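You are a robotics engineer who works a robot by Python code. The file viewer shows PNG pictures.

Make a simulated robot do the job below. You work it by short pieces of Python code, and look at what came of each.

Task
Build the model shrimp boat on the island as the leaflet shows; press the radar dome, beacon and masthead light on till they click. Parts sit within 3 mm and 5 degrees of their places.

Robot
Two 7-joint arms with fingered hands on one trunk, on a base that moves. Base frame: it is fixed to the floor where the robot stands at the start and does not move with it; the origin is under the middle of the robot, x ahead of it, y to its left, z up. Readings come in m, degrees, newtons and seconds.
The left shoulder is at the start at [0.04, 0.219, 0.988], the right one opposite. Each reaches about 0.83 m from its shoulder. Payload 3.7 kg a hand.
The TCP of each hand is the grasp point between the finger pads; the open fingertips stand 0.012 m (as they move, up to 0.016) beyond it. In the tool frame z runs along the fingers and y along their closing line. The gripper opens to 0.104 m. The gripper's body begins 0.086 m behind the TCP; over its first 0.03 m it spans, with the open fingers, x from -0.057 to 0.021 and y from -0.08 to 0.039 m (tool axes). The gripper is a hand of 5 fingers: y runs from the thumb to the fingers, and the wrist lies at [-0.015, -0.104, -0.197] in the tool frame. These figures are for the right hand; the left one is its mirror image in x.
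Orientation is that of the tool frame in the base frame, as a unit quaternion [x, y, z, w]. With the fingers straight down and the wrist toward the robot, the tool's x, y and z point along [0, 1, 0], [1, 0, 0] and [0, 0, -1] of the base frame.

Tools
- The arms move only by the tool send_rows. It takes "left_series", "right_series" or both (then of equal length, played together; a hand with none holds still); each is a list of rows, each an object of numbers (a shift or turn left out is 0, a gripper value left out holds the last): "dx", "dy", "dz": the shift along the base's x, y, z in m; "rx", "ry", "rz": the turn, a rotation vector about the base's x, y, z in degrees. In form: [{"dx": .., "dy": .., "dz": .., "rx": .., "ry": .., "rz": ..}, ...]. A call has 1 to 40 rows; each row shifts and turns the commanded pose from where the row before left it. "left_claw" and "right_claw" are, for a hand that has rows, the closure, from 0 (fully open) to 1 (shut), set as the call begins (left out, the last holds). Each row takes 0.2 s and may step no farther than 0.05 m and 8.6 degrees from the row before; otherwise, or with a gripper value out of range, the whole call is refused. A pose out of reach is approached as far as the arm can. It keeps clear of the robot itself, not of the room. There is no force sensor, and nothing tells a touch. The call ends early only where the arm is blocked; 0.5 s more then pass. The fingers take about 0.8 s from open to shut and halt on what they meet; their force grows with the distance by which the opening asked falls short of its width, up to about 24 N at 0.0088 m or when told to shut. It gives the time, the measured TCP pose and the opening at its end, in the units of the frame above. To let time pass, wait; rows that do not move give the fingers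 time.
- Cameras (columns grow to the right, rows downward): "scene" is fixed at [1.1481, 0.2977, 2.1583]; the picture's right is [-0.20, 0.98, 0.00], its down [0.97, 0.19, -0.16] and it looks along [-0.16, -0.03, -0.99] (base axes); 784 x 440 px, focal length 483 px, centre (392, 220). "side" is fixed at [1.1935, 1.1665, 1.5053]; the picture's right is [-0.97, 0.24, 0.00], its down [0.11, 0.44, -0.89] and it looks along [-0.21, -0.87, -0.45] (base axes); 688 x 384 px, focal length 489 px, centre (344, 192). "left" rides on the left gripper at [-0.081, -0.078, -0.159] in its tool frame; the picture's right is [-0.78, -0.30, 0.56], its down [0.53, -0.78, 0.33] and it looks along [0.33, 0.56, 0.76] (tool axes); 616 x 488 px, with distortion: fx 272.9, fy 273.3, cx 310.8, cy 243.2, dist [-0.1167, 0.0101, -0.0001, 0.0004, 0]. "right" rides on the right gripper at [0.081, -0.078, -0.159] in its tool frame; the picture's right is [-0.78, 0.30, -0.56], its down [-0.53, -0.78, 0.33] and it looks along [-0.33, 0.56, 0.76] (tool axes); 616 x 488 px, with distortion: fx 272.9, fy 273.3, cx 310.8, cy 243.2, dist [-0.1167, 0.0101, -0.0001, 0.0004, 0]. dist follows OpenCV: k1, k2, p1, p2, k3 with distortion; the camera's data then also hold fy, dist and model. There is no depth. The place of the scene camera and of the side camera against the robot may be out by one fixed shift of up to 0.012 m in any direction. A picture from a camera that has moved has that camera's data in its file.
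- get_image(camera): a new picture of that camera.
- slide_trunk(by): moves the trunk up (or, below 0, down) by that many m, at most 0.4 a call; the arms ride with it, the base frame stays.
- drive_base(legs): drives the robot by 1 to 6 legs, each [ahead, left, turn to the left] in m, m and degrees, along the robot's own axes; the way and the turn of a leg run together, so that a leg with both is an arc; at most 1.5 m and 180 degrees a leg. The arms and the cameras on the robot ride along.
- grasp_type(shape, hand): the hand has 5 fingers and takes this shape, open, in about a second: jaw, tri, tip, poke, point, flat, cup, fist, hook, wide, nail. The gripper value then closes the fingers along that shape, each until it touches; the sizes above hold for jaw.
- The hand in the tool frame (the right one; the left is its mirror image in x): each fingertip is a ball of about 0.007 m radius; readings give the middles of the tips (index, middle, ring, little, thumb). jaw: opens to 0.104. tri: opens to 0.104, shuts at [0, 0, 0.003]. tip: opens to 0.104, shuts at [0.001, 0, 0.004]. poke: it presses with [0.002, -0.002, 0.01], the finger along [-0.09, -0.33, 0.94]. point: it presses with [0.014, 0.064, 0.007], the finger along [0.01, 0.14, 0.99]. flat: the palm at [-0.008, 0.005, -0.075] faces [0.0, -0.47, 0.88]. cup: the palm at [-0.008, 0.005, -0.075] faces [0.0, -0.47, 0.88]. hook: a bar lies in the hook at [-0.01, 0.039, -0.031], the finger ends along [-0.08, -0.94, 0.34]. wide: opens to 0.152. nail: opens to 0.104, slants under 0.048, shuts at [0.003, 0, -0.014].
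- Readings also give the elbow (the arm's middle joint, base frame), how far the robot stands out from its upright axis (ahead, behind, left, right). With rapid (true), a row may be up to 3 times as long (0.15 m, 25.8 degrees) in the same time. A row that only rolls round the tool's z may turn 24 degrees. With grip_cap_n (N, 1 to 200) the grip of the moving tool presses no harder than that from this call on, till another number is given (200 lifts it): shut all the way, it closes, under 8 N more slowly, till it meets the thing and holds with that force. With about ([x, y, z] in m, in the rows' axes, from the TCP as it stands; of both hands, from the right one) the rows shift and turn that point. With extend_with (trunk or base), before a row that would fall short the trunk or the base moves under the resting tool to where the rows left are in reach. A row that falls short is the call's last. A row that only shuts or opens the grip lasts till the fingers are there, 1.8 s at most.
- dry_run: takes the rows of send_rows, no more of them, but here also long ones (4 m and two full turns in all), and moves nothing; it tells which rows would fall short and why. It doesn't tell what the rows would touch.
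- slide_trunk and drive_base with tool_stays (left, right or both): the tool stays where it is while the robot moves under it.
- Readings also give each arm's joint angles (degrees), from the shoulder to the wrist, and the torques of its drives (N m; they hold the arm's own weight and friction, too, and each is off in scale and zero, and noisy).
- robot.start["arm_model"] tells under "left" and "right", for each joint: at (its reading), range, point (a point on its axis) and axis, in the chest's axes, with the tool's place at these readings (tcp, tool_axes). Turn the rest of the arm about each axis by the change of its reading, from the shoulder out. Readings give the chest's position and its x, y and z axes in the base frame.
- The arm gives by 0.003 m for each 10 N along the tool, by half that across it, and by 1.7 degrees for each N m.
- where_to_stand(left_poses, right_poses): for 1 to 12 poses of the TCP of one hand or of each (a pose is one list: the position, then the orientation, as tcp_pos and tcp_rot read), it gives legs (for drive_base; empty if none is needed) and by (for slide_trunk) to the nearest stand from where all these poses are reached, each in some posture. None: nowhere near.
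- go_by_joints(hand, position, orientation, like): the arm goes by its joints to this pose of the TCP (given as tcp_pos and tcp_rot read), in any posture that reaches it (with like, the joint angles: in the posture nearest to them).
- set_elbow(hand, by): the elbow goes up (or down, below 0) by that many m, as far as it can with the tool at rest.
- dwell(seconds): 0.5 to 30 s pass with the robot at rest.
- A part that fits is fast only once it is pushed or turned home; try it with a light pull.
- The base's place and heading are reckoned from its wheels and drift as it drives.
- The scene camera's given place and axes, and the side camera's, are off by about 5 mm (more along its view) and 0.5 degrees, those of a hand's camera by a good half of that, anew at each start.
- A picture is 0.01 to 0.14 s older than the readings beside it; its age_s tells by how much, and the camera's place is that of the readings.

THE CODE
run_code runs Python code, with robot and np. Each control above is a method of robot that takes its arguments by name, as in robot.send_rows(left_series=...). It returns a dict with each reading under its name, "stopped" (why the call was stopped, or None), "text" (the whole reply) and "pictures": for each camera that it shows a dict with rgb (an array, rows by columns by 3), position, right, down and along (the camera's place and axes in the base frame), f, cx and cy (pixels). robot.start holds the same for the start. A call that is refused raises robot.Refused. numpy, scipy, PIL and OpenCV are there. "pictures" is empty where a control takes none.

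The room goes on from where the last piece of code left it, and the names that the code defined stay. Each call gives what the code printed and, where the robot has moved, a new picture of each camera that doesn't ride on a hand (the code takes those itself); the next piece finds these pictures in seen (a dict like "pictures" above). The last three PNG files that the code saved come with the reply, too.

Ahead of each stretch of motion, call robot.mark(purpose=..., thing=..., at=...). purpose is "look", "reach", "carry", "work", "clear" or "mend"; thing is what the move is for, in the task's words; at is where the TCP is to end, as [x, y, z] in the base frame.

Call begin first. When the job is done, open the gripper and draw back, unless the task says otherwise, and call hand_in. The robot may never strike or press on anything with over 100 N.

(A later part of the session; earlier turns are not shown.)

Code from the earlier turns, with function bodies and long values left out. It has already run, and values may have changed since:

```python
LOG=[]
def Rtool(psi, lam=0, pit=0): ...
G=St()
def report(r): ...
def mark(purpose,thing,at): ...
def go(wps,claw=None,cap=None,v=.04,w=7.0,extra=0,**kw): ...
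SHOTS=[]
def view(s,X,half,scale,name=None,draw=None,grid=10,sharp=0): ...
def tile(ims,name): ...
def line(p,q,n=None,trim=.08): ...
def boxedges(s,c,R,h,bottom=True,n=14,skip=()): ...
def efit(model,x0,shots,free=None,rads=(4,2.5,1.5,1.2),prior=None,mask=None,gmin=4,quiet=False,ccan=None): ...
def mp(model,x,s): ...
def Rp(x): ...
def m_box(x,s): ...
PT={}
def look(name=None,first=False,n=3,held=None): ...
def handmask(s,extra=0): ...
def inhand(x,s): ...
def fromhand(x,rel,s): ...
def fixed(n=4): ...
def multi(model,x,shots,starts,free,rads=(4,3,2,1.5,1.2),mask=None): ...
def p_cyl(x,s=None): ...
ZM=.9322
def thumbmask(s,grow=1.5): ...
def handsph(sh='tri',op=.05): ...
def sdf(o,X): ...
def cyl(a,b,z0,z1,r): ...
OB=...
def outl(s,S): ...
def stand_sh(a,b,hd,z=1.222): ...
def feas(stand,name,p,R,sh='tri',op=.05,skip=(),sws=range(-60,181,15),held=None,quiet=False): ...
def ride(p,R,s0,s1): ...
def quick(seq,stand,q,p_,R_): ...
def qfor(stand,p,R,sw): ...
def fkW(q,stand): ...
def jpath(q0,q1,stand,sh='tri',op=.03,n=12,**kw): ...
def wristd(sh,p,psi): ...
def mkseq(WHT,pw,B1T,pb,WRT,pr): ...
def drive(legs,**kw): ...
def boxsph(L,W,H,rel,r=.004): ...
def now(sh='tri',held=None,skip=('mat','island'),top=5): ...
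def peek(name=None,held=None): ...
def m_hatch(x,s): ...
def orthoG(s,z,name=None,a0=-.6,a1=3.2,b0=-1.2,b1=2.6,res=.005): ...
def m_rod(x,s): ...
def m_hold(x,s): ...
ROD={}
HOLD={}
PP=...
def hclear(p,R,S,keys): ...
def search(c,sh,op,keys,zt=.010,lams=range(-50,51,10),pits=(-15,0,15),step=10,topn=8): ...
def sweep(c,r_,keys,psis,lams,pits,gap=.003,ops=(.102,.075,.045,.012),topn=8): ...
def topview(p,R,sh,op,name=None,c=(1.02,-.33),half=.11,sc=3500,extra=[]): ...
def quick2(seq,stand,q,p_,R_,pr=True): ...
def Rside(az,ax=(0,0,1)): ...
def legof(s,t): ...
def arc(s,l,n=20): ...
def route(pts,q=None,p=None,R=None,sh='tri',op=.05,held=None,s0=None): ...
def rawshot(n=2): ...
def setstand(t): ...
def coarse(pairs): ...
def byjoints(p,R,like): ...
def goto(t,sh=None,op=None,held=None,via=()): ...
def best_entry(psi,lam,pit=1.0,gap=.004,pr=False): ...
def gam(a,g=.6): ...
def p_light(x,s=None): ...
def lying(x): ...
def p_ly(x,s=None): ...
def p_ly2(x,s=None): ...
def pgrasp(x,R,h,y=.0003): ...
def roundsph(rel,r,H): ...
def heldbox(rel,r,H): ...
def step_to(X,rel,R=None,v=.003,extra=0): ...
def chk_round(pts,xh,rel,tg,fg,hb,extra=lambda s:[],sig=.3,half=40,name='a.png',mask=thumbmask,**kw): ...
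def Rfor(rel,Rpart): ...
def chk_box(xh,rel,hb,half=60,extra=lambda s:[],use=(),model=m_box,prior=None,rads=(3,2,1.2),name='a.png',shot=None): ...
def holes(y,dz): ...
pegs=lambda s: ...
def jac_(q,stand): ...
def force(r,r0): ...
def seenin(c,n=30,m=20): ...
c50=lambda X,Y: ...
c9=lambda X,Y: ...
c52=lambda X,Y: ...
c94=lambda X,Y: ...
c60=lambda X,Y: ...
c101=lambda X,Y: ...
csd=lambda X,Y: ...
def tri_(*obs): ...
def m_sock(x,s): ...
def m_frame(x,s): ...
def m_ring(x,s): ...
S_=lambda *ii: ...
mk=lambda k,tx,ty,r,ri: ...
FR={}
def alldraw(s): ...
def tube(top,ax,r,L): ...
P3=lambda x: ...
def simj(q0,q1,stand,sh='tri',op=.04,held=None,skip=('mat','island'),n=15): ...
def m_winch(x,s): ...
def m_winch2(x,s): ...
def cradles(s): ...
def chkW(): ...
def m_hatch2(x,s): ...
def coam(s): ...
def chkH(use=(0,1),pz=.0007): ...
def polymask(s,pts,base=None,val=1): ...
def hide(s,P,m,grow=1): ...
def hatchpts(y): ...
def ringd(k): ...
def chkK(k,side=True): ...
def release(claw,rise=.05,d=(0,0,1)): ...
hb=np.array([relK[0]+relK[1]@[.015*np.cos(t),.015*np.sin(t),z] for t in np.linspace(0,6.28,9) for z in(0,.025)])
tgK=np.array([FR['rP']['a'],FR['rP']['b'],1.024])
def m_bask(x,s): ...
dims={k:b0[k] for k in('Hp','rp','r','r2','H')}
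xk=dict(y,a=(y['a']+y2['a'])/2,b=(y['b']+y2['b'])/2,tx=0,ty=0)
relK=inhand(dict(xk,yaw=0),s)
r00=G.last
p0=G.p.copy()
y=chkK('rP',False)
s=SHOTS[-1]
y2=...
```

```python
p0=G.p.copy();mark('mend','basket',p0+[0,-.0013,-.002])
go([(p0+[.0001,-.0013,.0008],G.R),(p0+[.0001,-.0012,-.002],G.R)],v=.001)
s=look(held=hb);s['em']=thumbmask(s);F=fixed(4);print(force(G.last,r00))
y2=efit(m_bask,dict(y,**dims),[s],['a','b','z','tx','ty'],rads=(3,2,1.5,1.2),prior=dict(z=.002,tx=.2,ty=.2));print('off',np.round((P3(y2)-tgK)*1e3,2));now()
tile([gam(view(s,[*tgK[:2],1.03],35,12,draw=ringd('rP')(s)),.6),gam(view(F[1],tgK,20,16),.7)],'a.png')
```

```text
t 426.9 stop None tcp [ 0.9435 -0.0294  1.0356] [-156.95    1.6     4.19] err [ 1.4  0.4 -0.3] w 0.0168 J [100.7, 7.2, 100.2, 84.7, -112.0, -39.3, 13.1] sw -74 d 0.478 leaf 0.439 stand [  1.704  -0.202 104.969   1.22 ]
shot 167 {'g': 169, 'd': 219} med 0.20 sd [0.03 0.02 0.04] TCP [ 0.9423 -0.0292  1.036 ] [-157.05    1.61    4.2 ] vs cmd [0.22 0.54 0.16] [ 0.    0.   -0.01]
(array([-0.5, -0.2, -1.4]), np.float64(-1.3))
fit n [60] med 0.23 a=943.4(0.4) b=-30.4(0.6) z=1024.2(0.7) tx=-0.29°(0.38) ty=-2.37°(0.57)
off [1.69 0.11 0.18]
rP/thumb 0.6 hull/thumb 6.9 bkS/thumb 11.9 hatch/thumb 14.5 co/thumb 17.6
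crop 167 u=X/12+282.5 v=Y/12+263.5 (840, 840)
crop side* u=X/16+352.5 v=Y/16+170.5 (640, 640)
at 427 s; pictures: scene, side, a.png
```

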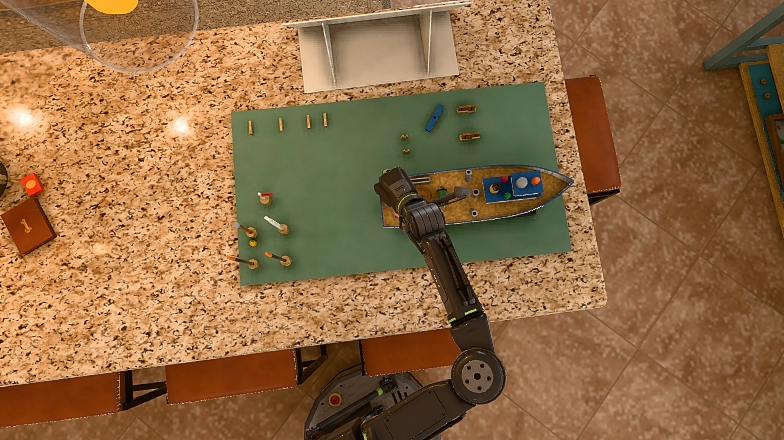

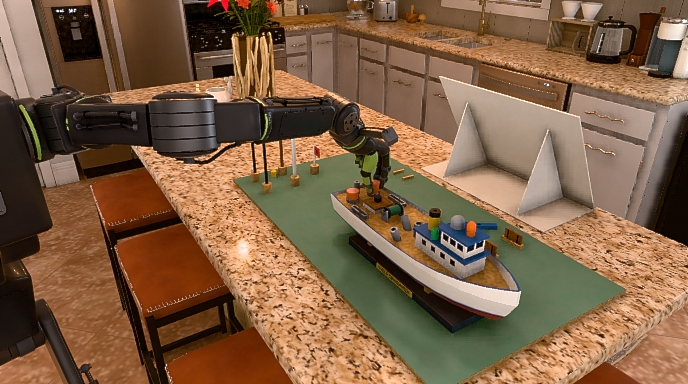

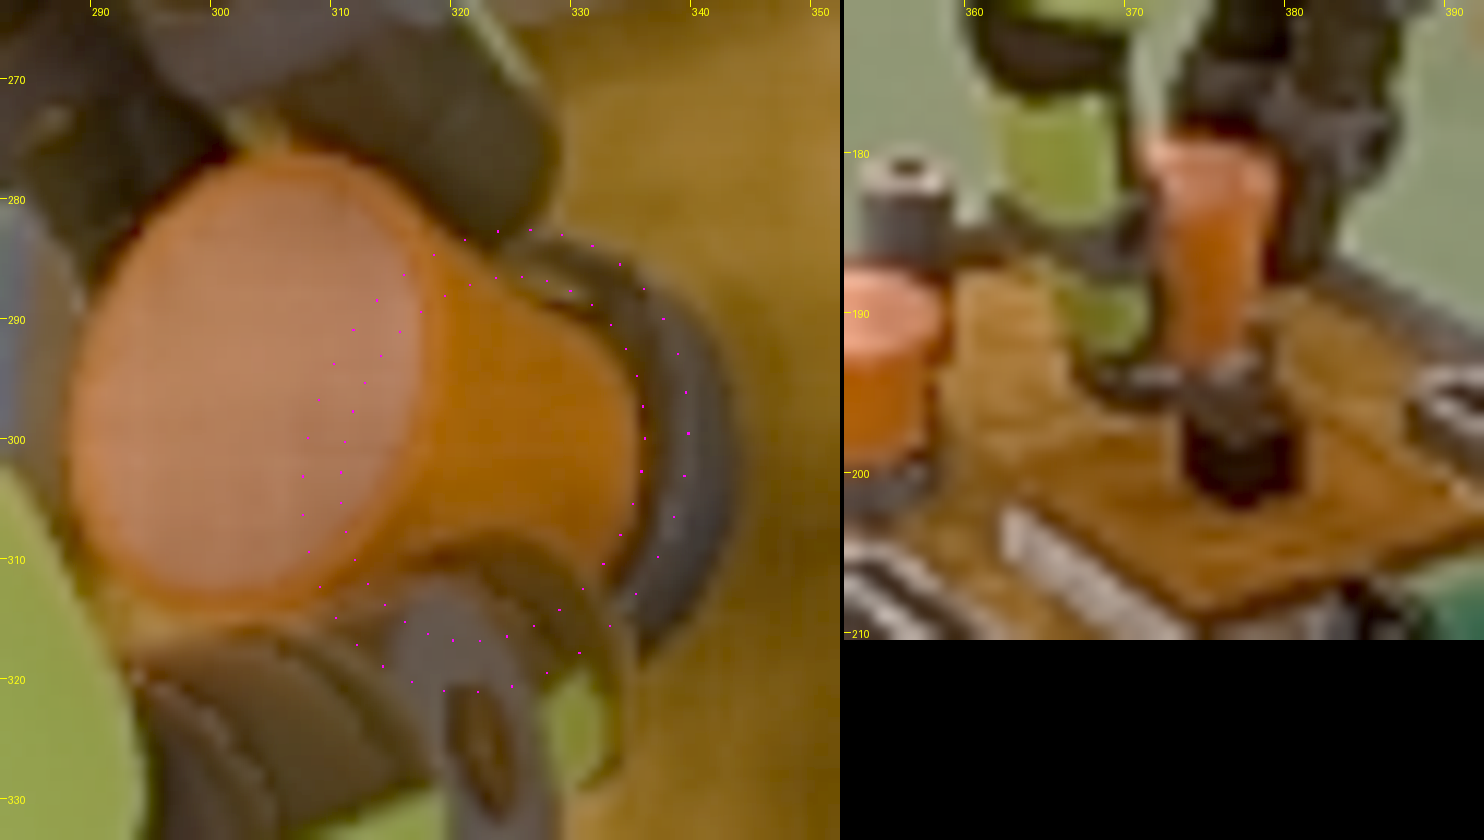

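```python
p0=G.p.copy()
go([(p0+[0,0,.0012],G.R),(p0+[-.0012,0,.0014],G.R)],v=.001)
s=look(held=hb);s['em']=thumbmask(s);F=fixed(4);print(force(G.last,r00))
y2=efit(m_bask,dict(y2,**dims),[s],['a','b','z','tx','ty'],rads=(3,2,1.5,1.2),prior=dict(z=.001,tx=.2,ty=.2));print('off',np.round((P3(y2)-tgK)*1e3,2));now()
tile([gam(view(s,[*tgK[:2],1.03],35,12,draw=ringd('rP')(s)+[mp(m_bask,y2,s)]),.6),gam(view(F[1],tgK,20,16,draw=ringd('rP')(s)+[mp(m_bask,y2,F[1])]),.7)],'a.png')
```

```text
t 427.9 stop None tcp [ 0.9424 -0.0298  1.0356] [-156.95    1.6     4.19] err [ 1.2 -0.6 -1.8] w 0.0164 J [100.7, 7.5, 100.0, 84.4, -112.1, -39.5, 13.1] sw -75 d 0.479 leaf 0.438 stand [  1.704  -0.202 104.969   1.22 ]
shot 168 {'g': 168, 'd': 226} med 0.25 sd [0.03 0.02 0.04] TCP [ 0.9411 -0.0297  1.0366] [-157.02    1.62    4.19] vs cmd [-0.08 -0.5  -0.79] [-0.   -0.01  0.03]
(array([-1.8, -0.3, -0.2]), np.float64(0.5))
fit n [59] med 0.20 a=942.3(0.4) b=-31.4(0.6) z=1024.8(0.6) tx=-1.00°(0.42) ty=-1.43°(0.61)
off [ 0.56 -0.91  0.85]
rP/thumb 1.0 hull/thumb 7.5 bkS/thumb 13.2 hatch/thumb 15.2 co/thumb 18.3
crop 168 u=X/12+283.5 v=Y/12+265.5 (840, 840)
crop side* u=X/16+352.5 v=Y/16+170.5 (640, 640)
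at 428 s; pictures: scene, side, a.png
```

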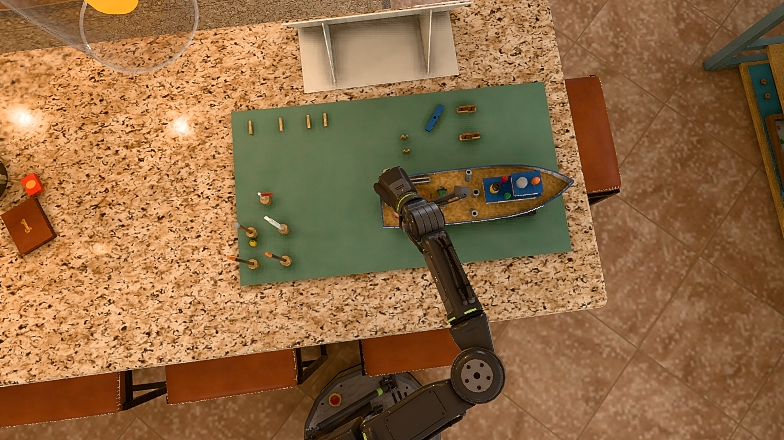

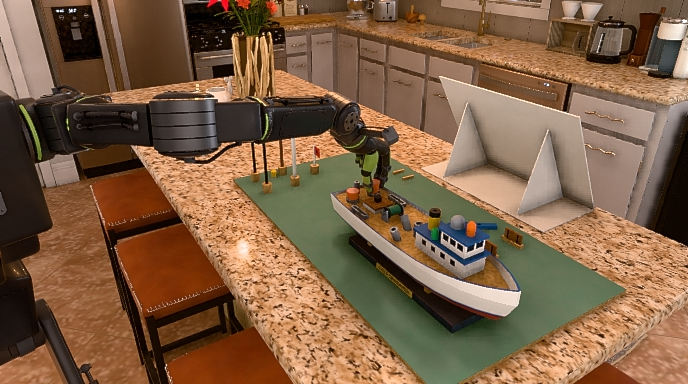

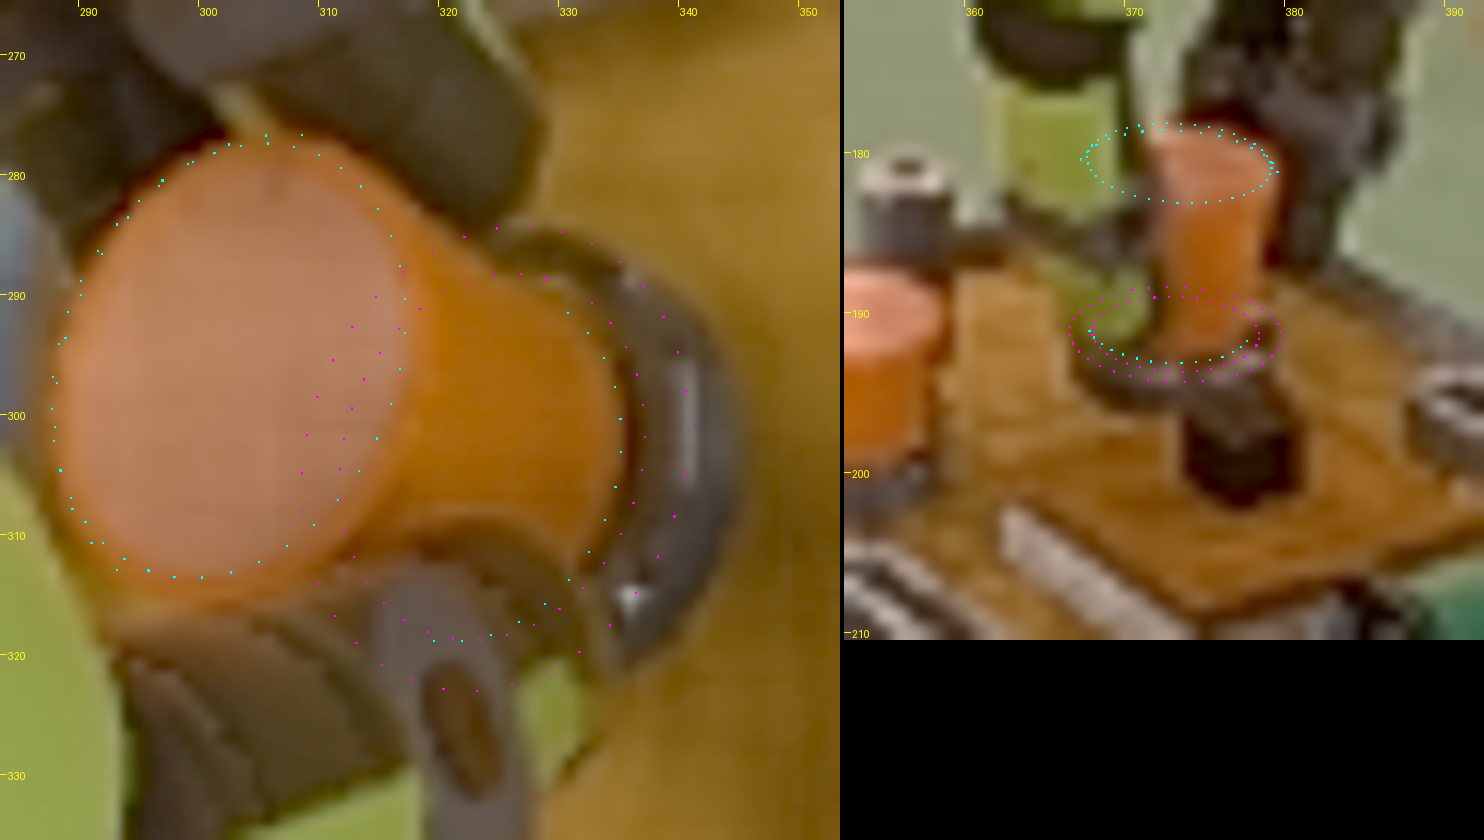

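```python
p0=G.p.copy();relK=inhand(dict(y2,yaw=0),s)
go([(p0+[-.0002,.0005,-.0004],G.R),(p0+[-.0002,.0005,-.0022],G.R)],v=.001)
def chkK2(y2):
    s=look(held=hb);s['em']=thumbmask(s);F=fixed(4);print(force(G.last,r00));y0=fromhand(y2,relK,s);print('if rigid',np.round((P3(y0)-tgK)*1e3,2))
    y2=efit(m_bask,y0,[s],['a','b','z','tx','ty'],rads=(3,2,1.5,1.2),prior=dict(z=.001,tx=.2,ty=.2));print('off',np.round((P3(y2)-tgK)*1e3,2));now()
    tile([gam(view(s,[*tgK[:2],1.03],35,12,draw=ringd('rP')(s)+[mp(m_bask,y0,s)]),.6),gam(view(F[1],tgK,20,16,draw=ringd('rP')(s)+[mp(m_bask,y2,F[1])]),.7)],'a.png');return y2
y3=chkK2(y2)
```

```text
t 429.0 stop None tcp [ 0.9411 -0.029   1.0353] [-156.95    1.6     4.19] err [0.2 0.2 0.9] w 0.0164 J [100.4, 7.5, 100.2, 84.2, -112.0, -39.4, 13.3] sw -75 d 0.480 leaf 0.437 stand [  1.704  -0.202 104.968   1.22 ]
shot 169 {'g': 169, 'd': 222} med 0.24 sd [0.03 0.02 0.04] TCP [ 0.9406 -0.0292  1.0343] [-157.05    1.66    4.19] vs cmd [-0.27  0.04 -0.1 ] [-0.04 -0.02 -0.03]
(array([-2. , -0.6, -0.5]), np.float64(0.2))
if rigid [ 0.09 -0.38 -1.45]
fit n [60] med 0.18 a=941.6(0.4) b=-31.2(0.4) z=1022.5(0.5) tx=-1.09°(0.45) ty=-0.76°(0.69)
off [-0.16 -0.71 -1.52]
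rP/thumb -1.3 hull/thumb 5.2 bkS/thumb 12.9 hatch/thumb 14.0 co/thumb 17.0
crop 169 u=X/12+280.5 v=Y/12+265.5 (840, 840)
crop side* u=X/16+352.5 v=Y/16+170.5 (640, 640)
at 429 s; pictures: scene, side, a.png
```

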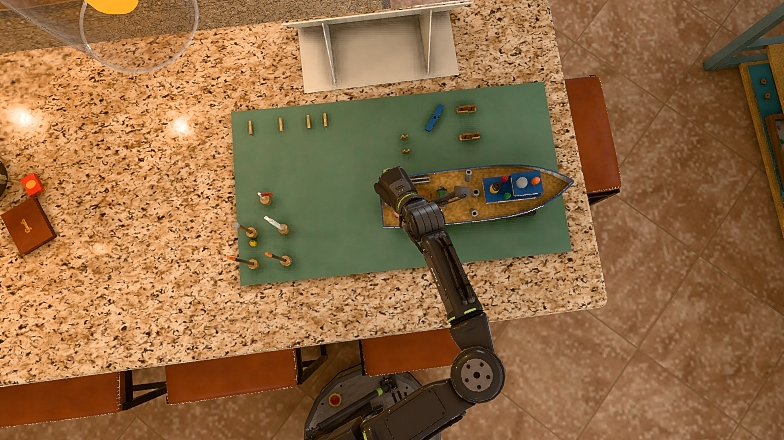

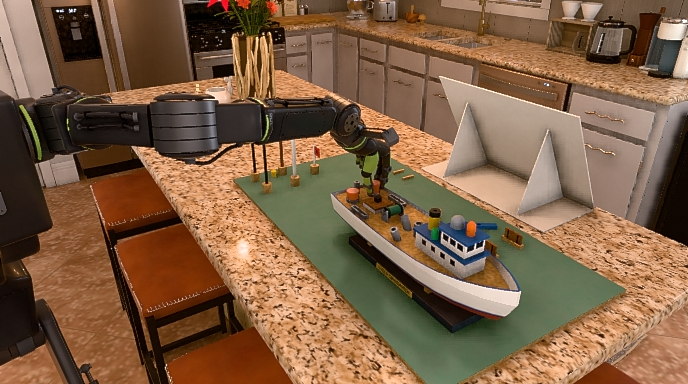

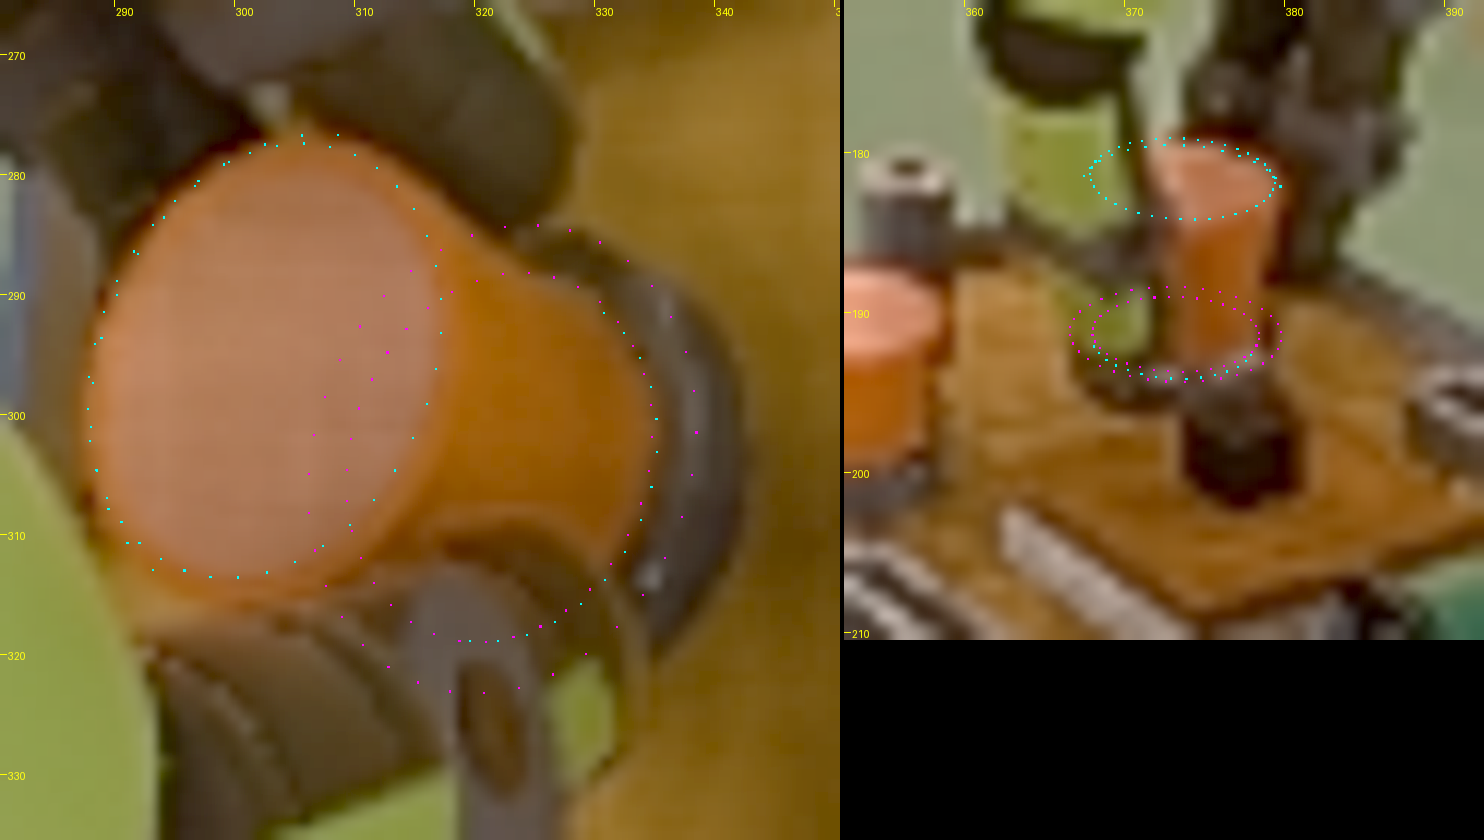

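```python
mark('clear','basket',G.p+[0,0,.05])
r=robot.send_rows(left_series=[dict(dz=0.),dict(dz=.0005),dict(dz=.001),dict(dz=.004),dict(dz=.012),dict(dz=.02),dict(dz=.0125)],left_claw=.71,grip_cap_n=200);LOG.append(r);G.last=r;G.p=G.p+[0,0,.05];report(r)
s=look();s['em']=thumbmask(s);F=fixed(4)
y0=dict(y3,a=tgK[0],b=tgK[1],z=1.0175,tx=0,ty=0);yS=dict(y0,a=FR['rS']['a'],b=FR['rS']['b'])
tile([gam(view(s,[*tgK[:2],1.03],45,9,draw=ringd('rP')(s)+[mp(m_bask,y0,s)]),.7),gam(view(F[1],[.969,-.03,1.03],25,16,draw=[mp(m_bask,y0,F[1]),mp(m_bask,yS,F[1])]),.7)],'a.png')
```

```text
t 431.5 stop None tcp [ 0.9422 -0.0298  1.0841] [-156.96    1.75    4.24] err [ 1.6 -0.6 -0.2] w 0.0302 J [104.0, 6.8, 95.6, 83.6, -114.8, -44.2, 13.1] sw -76 d 0.482 leaf 0.445 stand [  1.704  -0.202 104.966   1.224]
shot 170 {'g': 184, 'd': 195} med 0.23 sd [0.04 0.03 0.05] TCP [ 0.9413 -0.0289  1.0849] [-157.07    1.67    4.2 ] vs cmd [0.67 0.26 0.6 ] [-0.01  0.   -0.02]
crop 170 u=X/9+305.5 v=Y/9+267.5 (810, 810)
crop side* u=X/16+337.5 v=Y/16+165.5 (800, 800)
at 432 s; pictures: scene, side, a.png
```

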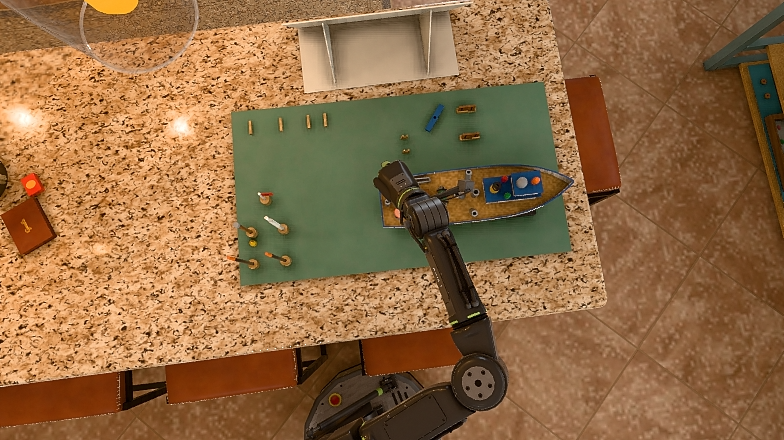

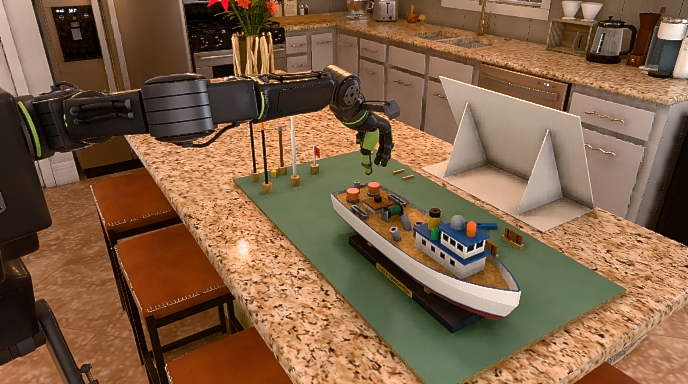

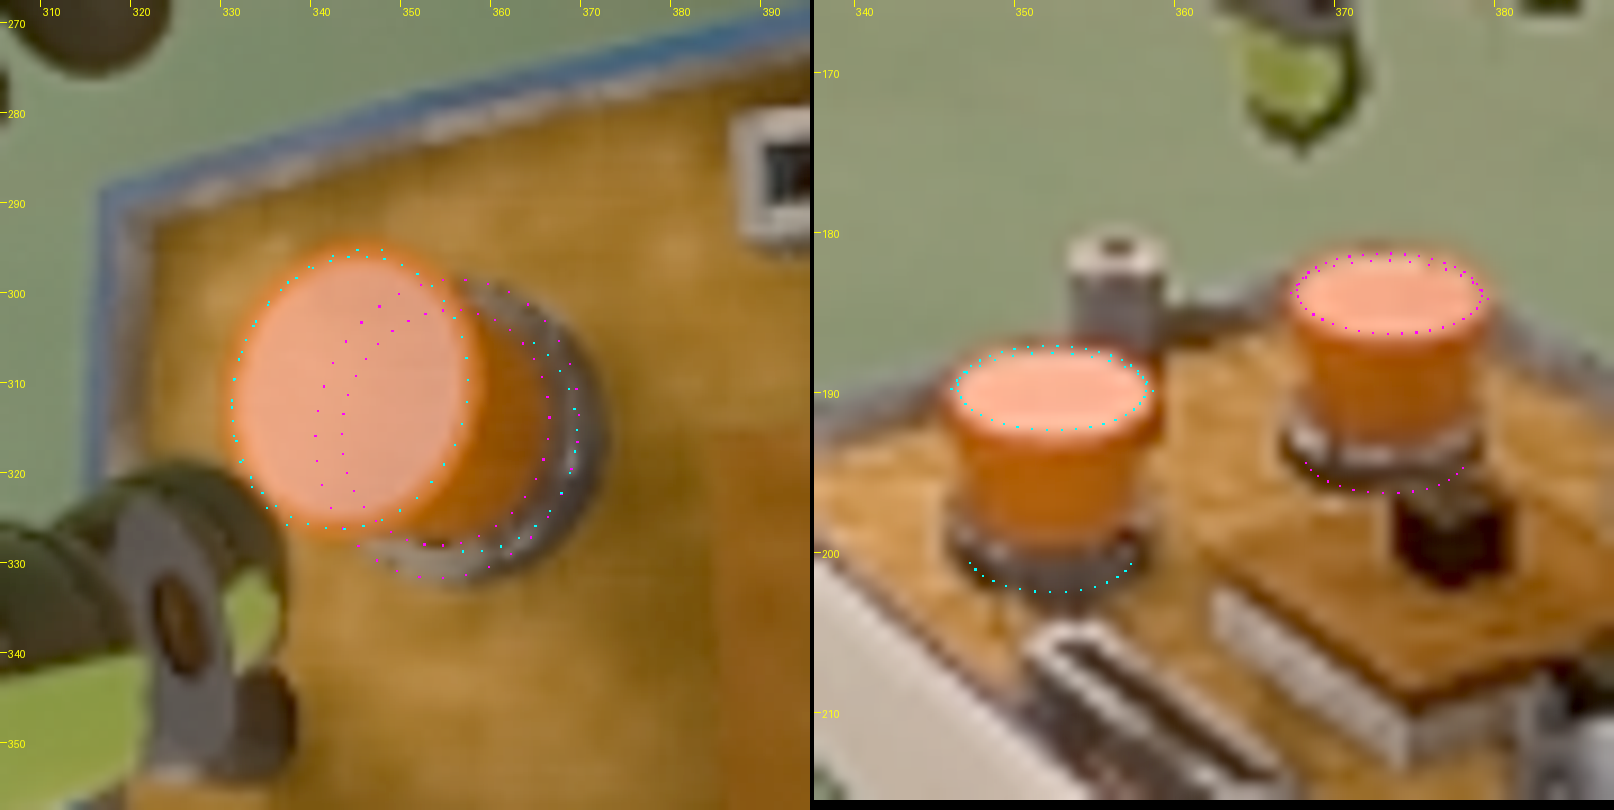

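```python
OB['bkP']=cyl(tgK[0],tgK[1],1.0175,1.0415,.0134)
print(PP,ROD if 'ROD' in globals() else '',HOLD,PT['yellow'])
yl=PT['yellow'];keys=['boom','boomcap','h_boom','out1','h_out1','out2','h_out2','h_mast','flag','h_flag','cloth']
def search2(c,sh,op,keys,zt,lams,pits,psis,topn=12):
    S=np.vstack(list(handsph(sh,op).values()));out=[];z=.0035 if sh!='nail' else -.0135
    for psi in psis:
        for lam in lams:
            for pit in pits:
                R=Rtool(psi,lam,pit);p=np.array([c[0],c[1],ZM+zt])-R@[0,0,z]
                X=p+S[:,:3]@R.T;low=(X[:,2]-S[:,3]).min()-ZM
                out.append((round(1e3*min(hclear(p,R,S,keys),low*3+.004),1),psi,lam,pit))
    out.sort(reverse=True);return [(float(a),b,c,d) for a,b,c,d in out[:topn]]
for sh in ('tip','nail'):
    print(sh,search2((yl['a'],yl['b']),sh,.021,keys,.011,range(-70,71,7),(-20,-10,0,10,20),range(-180,180,6)))
```

```text
{'mast': (0.9889, -0.3238, 0.005, 1.122), 'out1': (1.0683, -0.4044, 0.0036, 1.138), 'out2': (1.0688, -0.3242, 0.0036, 1.138), 'boom': (0.9884, -0.4039, 0.0043, 1.08), 'flag': (0.9088, -0.3627, 0.003, 1.016)} {'mast': {'a': 0.9889158999372994, 'b': -0.32384608774663054, 'z': 0.956, 'r': 0.005095543934417546, 't0': 0.012, 't1': 0.125, 'tx': -5.445454908880859e-05, 'ty': -5.600478627932969e-05}, 'out1': {'a': 1.0675663095634094, 'b': -0.4048629111718599, 'z': 0.956, 'r': 0.0037998994151947994, 't0': 0.012, 't1': 0.145, 'tx': -0.0018642834401230565, 'ty': 0.007499740651786537}, 'out2': {'a': 1.0692273503172298, 'b': -0.32481107101784906, 'z': 0.956, 'r': 0.0037179989789099983, 't0': 0.012, 't1': 0.145, 'tx': -0.0012212917246368642, 'ty': 2.269247096169192e-05}, 'boom': {'a': 0.9881826989932702, 'b': -0.4038470247679991, 'z': 0.956, 'r': 0.004250696826179166, 't0': 0.012, 't1': 0.105,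 'tx': 0.002462037801470092, 'ty': -0.003684159658162218}, 'flag': {'a': 0.9087947650309416, 'b': -0.36238175632299724, 'z': 0.956, 'r': 0.0030724206894050007, 't0': 0.012, 't1': 0.03, 'tx': -0.011902544338957415, 'ty': -0.004277082795773973}} {'mast': {'a': 0.9890111780711501, 'b': -0.3238054138458423, 'z': 0.9560384784006744, 'r': 0.011988493352063057}, 'out1': {'a': 1.0681625843758817, 'b': -0.40473303346198236, 'z': 0.9563164591383242, 'r': 0.011950816728052047}, 'out2': {'a': 1.068286580576074, 'b': -0.3237608052711429, 'z': 0.9562705388920923, 'r': 0.01291542050362052}, 'boom': {'a': 0.9884207053369326, 'b': -0.40400562181841965, 'z': 0.9559604460171377, 'r': 0.01184623487890779}, 'flag': {'a': 0.9088394488635994, 'b': -0.3629391801550627, 'z': 0.9558489689180001, 'r': 0.011949157909229164}} {'a': 1.0155250746674562, 'b': -0.4035133178526641, 'z': 0.9322, 'r': 0.0069920839555170896, 'H': 0.020621385922921464, 'd': 0.006}
tip [(3.3, 78, 56, -20), (2.9, 96, 56, -10), (2.4, 84, 56, -20), (2.4, -54, -7, 10), (1.4, -90, 42, -20), (0.8, -126, -42, 10), (0.7, -90, 49, -20), (0.6, -48, -7, 10), (0.5, 108, 56, 0), (0.5, -66, 0, 10), (0.3, -48, -14, 10), (0.2, 78, -28, -10)]
nail [(1.2, -54, -7, 10), (1.2, -54, -14, 20), (1.2, -60, -14, 20), (1.2, -66, -14, 20), (0.9, -54, -7, 20), (0.9, -54, -21, 20), (0.9, -60, -7, 20), (0.9, -66, -7, 20), (0.9, -72, -7, 20), (0.8, -72, 0, 20), (0.8, -78, 0, 20), (0.7, -48, -7, 10)]
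at 432 s; pictures: none, as the robot has not moved
```

```python
for nm,cc in (('door1',[.72,.185,.95]),('door2',[.797,.185,.95]),('cross',[.735,.10,.937])):
    print(nm,[(l[1],l[0],l[2],l[3]) for l in seenin(cc,14,25)])
for k in ('door1','door2','cross'): print(OB[k])
```

```text
door1 [(46, 0.263, (310, 299), (0.62, 0.31, 1.16)), (52, 0.34, (510, 332), (0.7, 0.21, 1.29)), (169, 0.37, (551, 66), (0.99, 0.08, 1.19)), (167, 0.372, (551, 67), (0.99, 0.08, 1.19)), (168, 0.372, (552, 68), (0.99, 0.08, 1.19)), (166, 0.373, (550, 69), (0.99, 0.09, 1.19)), (165, 0.377, (550, 73), (0.99, 0.09, 1.2)), (164, 0.381, (552, 78), (0.99, 0.08, 1.2)), (1, 0.388, (451, 307), (0.66, 0.15, 1.33)), (2, 0.388, (449, 307), (0.66, 0.15, 1.33)), (170, 0.404, (552, 102), (0.99, 0.08, 1.24)), (153, 0.406, (432, 38), (1.03, 0.16, 1.21)), (93, 0.422, (326, 171), (1.01, 0.32, 1.23)), (92, 0.427, (328, 174), (1.01, 0.32, 1.24))]
door2 [(4, 0.172, (490, 406), (0.82, 0.19, 1.12)), (3, 0.226, (492, 391), (0.82, 0.2, 1.17)), (152, 0.309, (417, 27), (1.05, 0.18, 1.13)), (151, 0.311, (418, 29), (1.05, 0.18, 1.14)), (36, 0.314, (571, 443), (0.91, 0.15, 1.24)), (38, 0.314, (567, 457), (0.89, 0.17, 1.25)), (40, 0.314, (558, 456), (0.89, 0.18, 1.25)), (35, 0.315, (571, 442), (0.91, 0.15, 1.24)), (150, 0.315, (422, 29), (1.05, 0.18, 1.14)), (169, 0.319, (586, 119), (0.99, 0.08, 1.19)), (149, 0.32, (424, 40), (1.05, 0.18, 1.15)), (167, 0.321, (585, 119), (0.99, 0.08, 1.19)), (168, 0.321, (586, 121), (0.99, 0.08, 1.19)), (39, 0.322, (556, 456), (0.89, 0.18, 1.26))]
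cross [(137, 0.17, (488, 394), (0.72, 0.1, 1.11)), (138, 0.17, (488, 394), (0.72, 0.1, 1.11)), (139, 0.2, (491, 391), (0.72, 0.1, 1.14)), (136, 0.21, (492, 392), (0.72, 0.1, 1.15)), (169, 0.354, (474, 116), (0.99, 0.08, 1.19)), (168, 0.356, (475, 117), (0.99, 0.08, 1.19)), (167, 0.357, (474, 116), (0.99, 0.08, 1.19)), (166, 0.358, (474, 117), (0.99, 0.09, 1.19)), (143, 0.362, (584, 200), (0.88, 0.12, 1.27)), (165, 0.362, (474, 121), (0.99, 0.09, 1.2)), (164, 0.366, (476, 125), (0.99, 0.08, 1.2)), (52, 0.37, (574, 280), (0.7, 0.21, 1.29)), (152, 0.375, (359, 89), (1.05, 0.18, 1.13)), (151, 0.378, (361, 91), (1.05, 0.18, 1.14))]
('box', array([0.72  , 0.185 , 0.9497]), array([[1., 0., 0.],
       [0., 1., 0.],
       [0., 0., 1.]]), array([0.008 , 0.026 , 0.0175]))
('box', array([0.797 , 0.185 , 0.9497]), array([[1., 0., 0.],
       [0., 1., 0.],
       [0., 0., 1.]]), array([0.008 , 0.026 , 0.0175]))
('box', array([0.735 , 0.1   , 0.9357]), array([[-0.8192, -0.5736,  0.    ],
       [ 0.5736, -0.8192,  0.    ],
       [ 0.    ,  0.    ,  1.    ]]), array([0.0375, 0.007 , 0.0035]))
at 432 s; pictures: none, as the robot has not moved
```

```python
F=fixed(6)
tile([gam(view(SHOTS[46],[.72,.185,.95],40,6),.7),gam(view(SHOTS[52],[.72,.185,.95],40,6),.7),gam(view(SHOTS[93],[.72,.185,.95],30,8),.7),gam(view(F[1],[.76,.185,.95],35,7),.7)],'a.png')
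tile([gam(view(SHOTS[4],[.797,.185,.95],60,5),.7),gam(view(SHOTS[169],[.797,.185,.95],40,7),.7),gam(view(SHOTS[52],[.797,.185,.95],40,7),.7)],'b.png')
tile([gam(view(SHOTS[137],[.735,.10,.937],85,4),.7),gam(view(SHOTS[169],[.735,.10,.937],45,7),.7),gam(view(SHOTS[52],[.735,.10,.937],42,7),.7)],'l.png')
```

```text
crop 46 u=X/6+269.5 v=Y/6+258.5 (480, 480)
crop 52 u=X/6+469.5 v=Y/6+290.5 (480, 480)
crop 93 u=X/8+295.5 v=Y/8+140.5 (480, 480)
crop side* u=X/7+466.5 v=Y/7+205.5 (490, 490)
crop 4 u=X/5+428.5 v=Y/5+344.5 (600, 600)
crop 169 u=X/7+544.5 v=Y/7+78.5 (497, 560)
crop 52 u=X/7+428.5 v=Y/7+229.5 (560, 560)
crop 137 u=X/4+402.5 v=Y/4+307.5 (680, 680)
crop 169 u=X/7+427.5 v=Y/7+69.5 (630, 630)
crop 52 u=X/7+530.5 v=Y/7+236.5 (588, 588)
at 432 s; pictures: a.png, b.png, l.png
```

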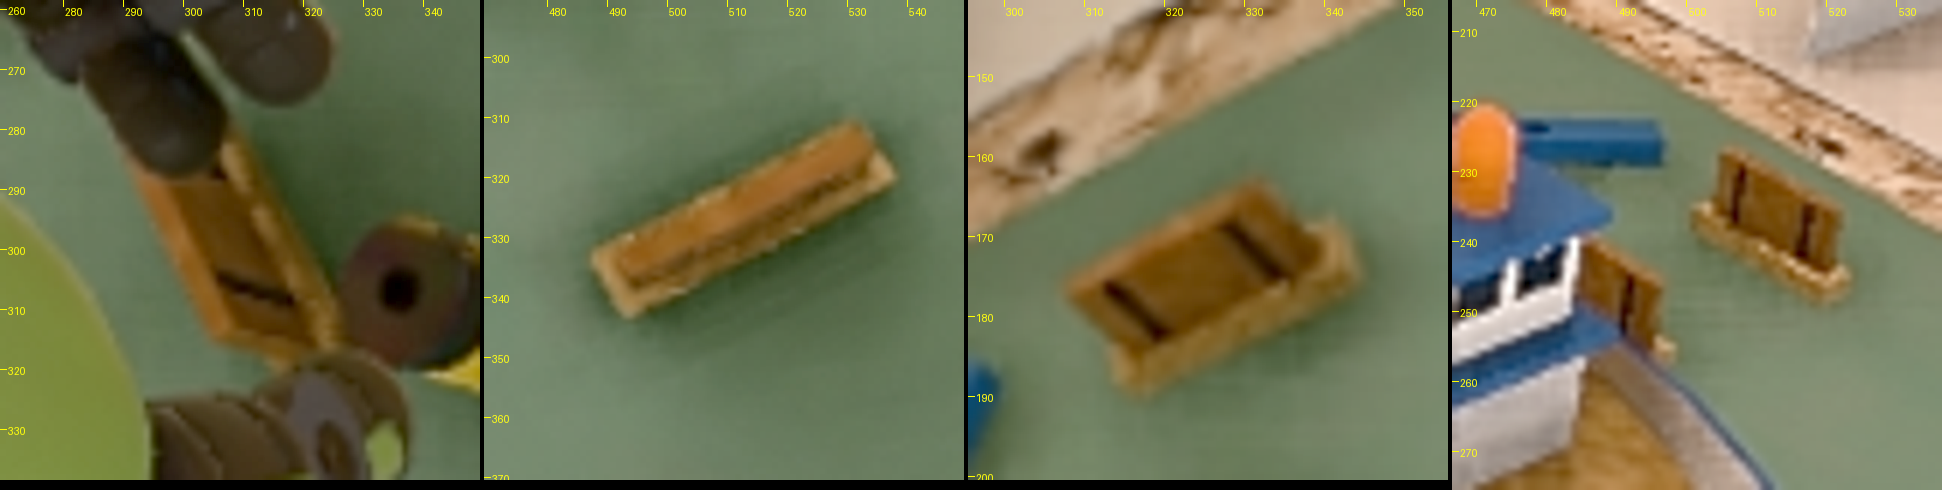

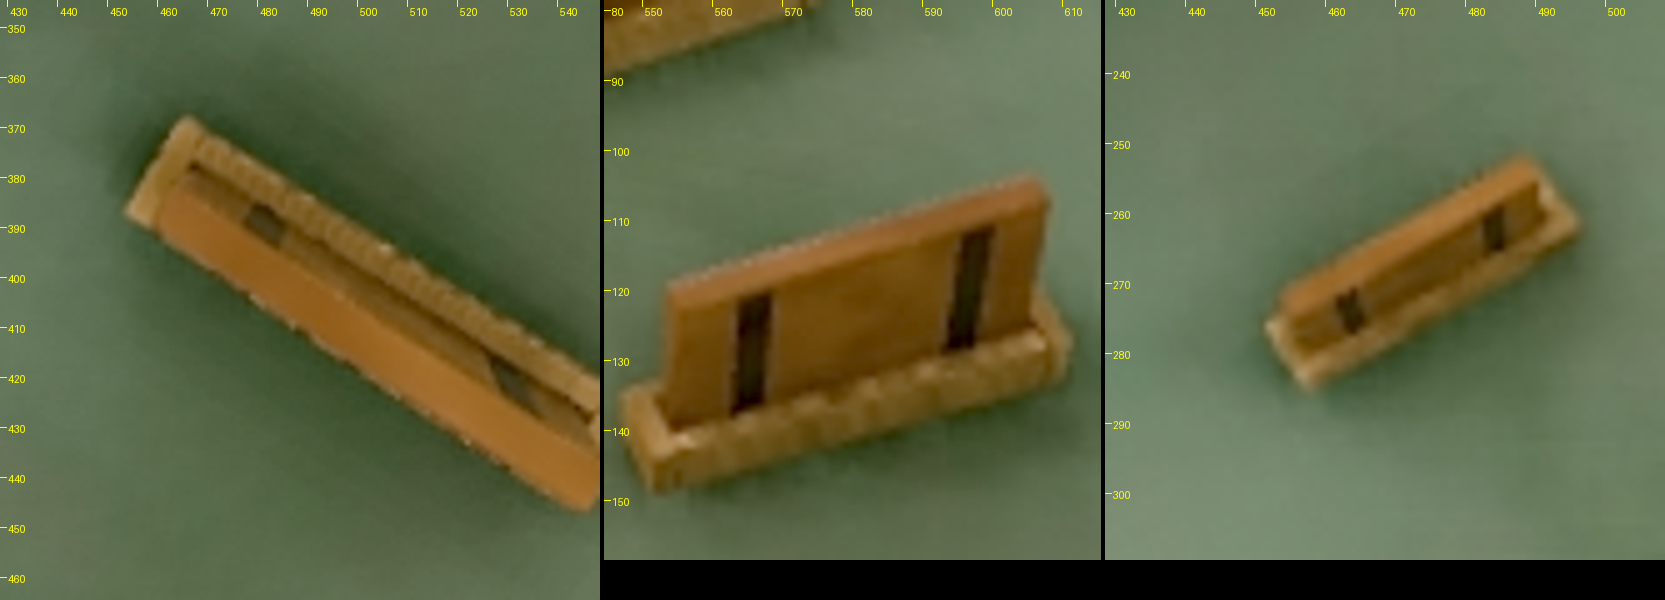

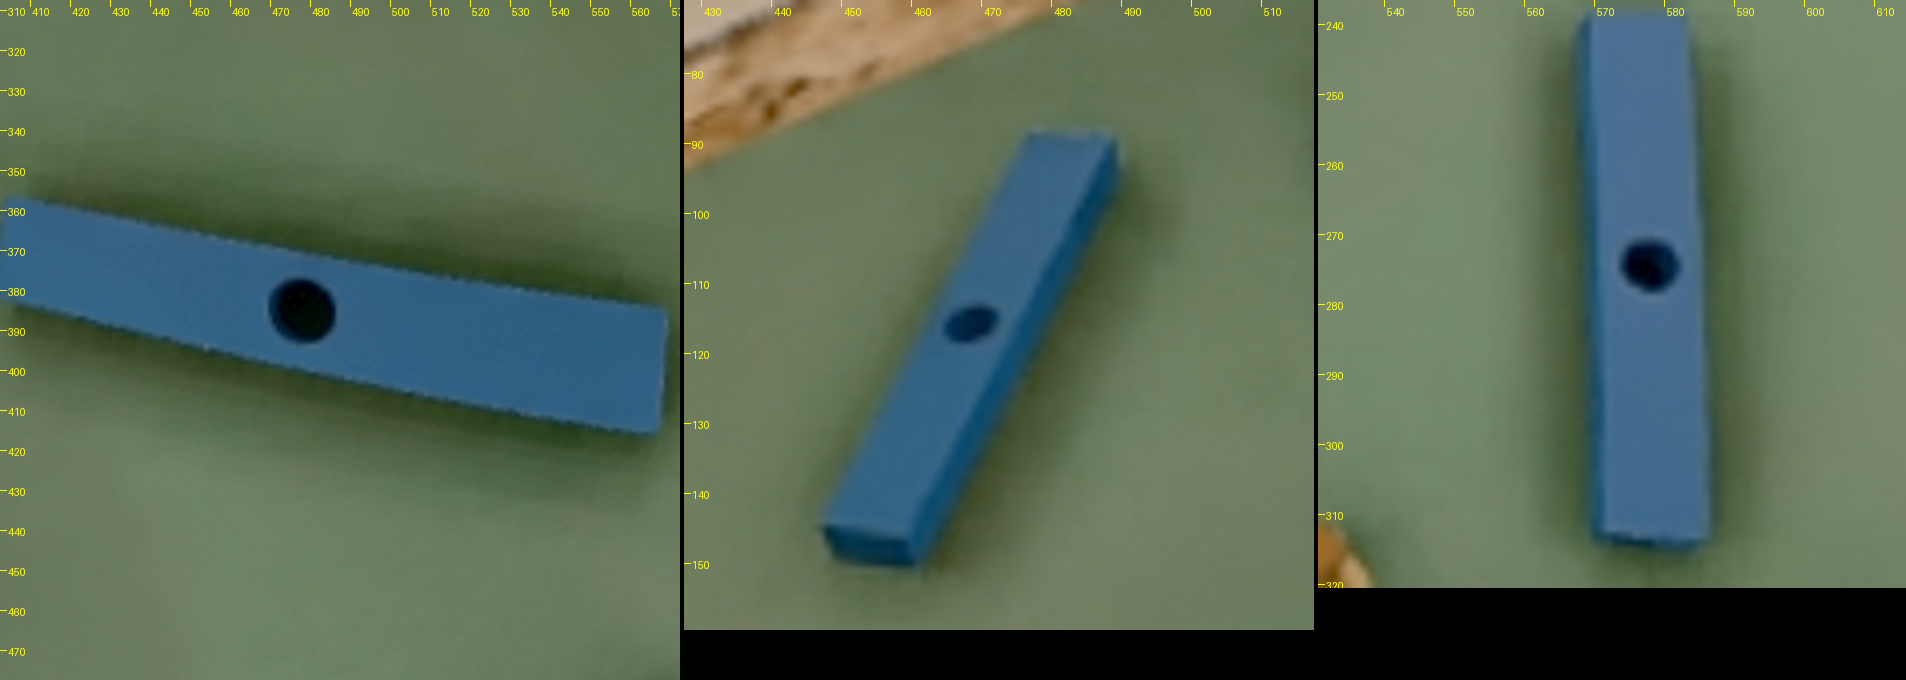

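```python
def m_door(x,s):
    R=Rp(x);top=P3(x);hv=x['hv'];o=boxedges(s,top-R[:,2]*hv/2,R,[x['W']/2,x['L']/2,hv/2],bottom=x.get('bot',0),n=14)
    o=[(P[::5],T[::5]) if abs(T[0]@R[:,0])>.9 else (P,T) for P,T in o]
    d=R.T@(s['C']-top);d/=np.linalg.norm(d);sg=np.sign(d[0])
    for e in (x['s1'],x['s2'],-x['s1'],-x['s2']):
        P,T=line(top+R@[sg*x['W']/2,e,-.004],top+R@[sg*x['W']/2,e,-hv+.002],6,0);o.append((P if abs(d[0])>.2 else P*np.nan,T))
    return o
ids1=[46,52,169,93,164,2];ids2=[4,3,169,52,164,36,152]
for i in ids1+ids2+[137,136,143]: SHOTS[i]['em']=handmask(SHOTS[i])
print(tri_((SHOTS[4],(428.5+172/5,344.5+207/5)),(SHOTS[52],(428.5+(1525-1105)/7,229.5+163/7)),(SHOTS[169],(544.5+(675-604)/7,78.5+295/7))))
d0=dict(a=.797,b=.185,z=.960,yaw=0,tx=0,ty=0,L=.044,W=.005,hv=.018,s1=.011,s2=.015)
DR={}
for k,ids,a0 in (('door2',ids2,.800),('door1',ids1,.72)):
    y=multi(m_door,dict(d0,a=a0),S_(*ids),[dict(a=a0+i,b=.183+j,z=.960) for i in(-.002,0,.002) for j in(-.004,-.002,0,.002,.004)],['a','b','z','yaw'],rads=(3,2,1.5))
    DR[k]=efit(m_door,y,S_(*ids),['a','b','z','yaw','ty','L','W','s1','s2'],rads=(2,1.5,1.2))
cr=dict(a=.735,b=.10,z=ZM+.008,yaw=np.radians(145),tx=0,ty=0,L=.08,W=.015,H=.008,h1=0,hr=.004,bot=1)
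X=tri_((SHOTS[137],(402.5+302/4,307.5+311/4)),(SHOTS[169],(427.5+(971-684)/7,69.5+324/7)),(SHOTS[52],(530.5+(1650-1318)/7,236.5+265/7)))
cr.update(zip('abz',X));cr=multi(m_box,cr,S_(137,169,52,143),[dict(yaw=np.radians(t)) for t in(138,142,146,150,154)],['a','b','z','yaw'])
cr=efit(m_box,cr,S_(137,136,169,52,143),['a','b','z','yaw','L','W','H','hr'],rads=(4,3,2,1.2))
tile([gam(view(SHOTS[i],P3(DR[k]),40,6,draw=[mp(m_door,DR[k],SHOTS[i])]),.7) for k,i in (('door1',46),('door1',169),('door2',169),('door2',52))],'a.png')
tile([gam(view(SHOTS[i],P3(cr),h,300/h,draw=[mp(m_box,cr,SHOTS[i])]),.7) for i,h in ((137,100),(169,45),(52,48))],'b.png')
```

```text
[0.7986 0.1722 0.9632] [np.float64(66.1), np.float64(13.4), np.float64(18.9)]
[0.7986 0.1722 0.9632]
fit n [42, 39, 68, 66, 69, 70, 51] med 0.21 a=799.1(0.0) b=179.1(0.0) z=962.3(0.1) yaw=-0.79°(0.14)
fit n [42, 39, 68, 67, 70, 70, 51] med 0.18 a=799.2(0.0) b=179.0(0.0) z=962.4(0.1) yaw=-0.72°(0.16) ty=-0.70°(0.55) L=43.4(0.1) W=4.9(0.1) s1=11.0(0.0) s2=15.0(0.1)
fit n [41, 43, 70, 69, 70, 46] med 0.22 a=724.0(0.1) b=179.8(0.1) z=962.3(0.1) yaw=-0.42°(0.21)
fit n [41, 39, 69, 68, 68, 44] med 0.16 a=724.0(0.1) b=179.8(0.0) z=962.3(0.1) yaw=-0.54°(0.22) ty=0.68°(0.57) L=43.1(0.1) W=4.7(0.1) s1=11.0(0.1) s2=15.0(0.1)
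[0.737  0.0946 0.9414] [np.float64(0.3), np.float64(0.1), np.float64(0.2)]
fit n [59, 111, 102, 91] med 0.24 a=736.9(0.0) b=94.5(0.0) z=941.3(0.1) yaw=143.60°(0.13)
fit n [72, 72, 111, 101, 91] med 0.15 a=736.9(0.0) b=94.6(0.0) z=941.3(0.1) yaw=144.20°(0.09) L=79.9(0.1) W=13.9(0.1) H=8.5(0.2) hr=3.9(0.0)
crop 46 u=X/6+256.5 v=Y/6+254.5 (480, 480)
crop 169 u=X/6+506.5 v=Y/6+19.5 (480, 480)
crop 169 u=X/6+539.5 v=Y/6+71.5 (456, 480)
crop 52 u=X/6+430.5 v=Y/6+222.5 (480, 480)
crop 137 u=X/3+377.5 v=Y/3+284.5 (600, 600)
crop 169 u=X/6.66667+422.5 v=Y/6.66667+69.5 (600, 600)
crop 52 u=X/6.25+529.5 v=Y/6.25+225.5 (537, 600)
at 432 s; pictures: a.png, b.png
```

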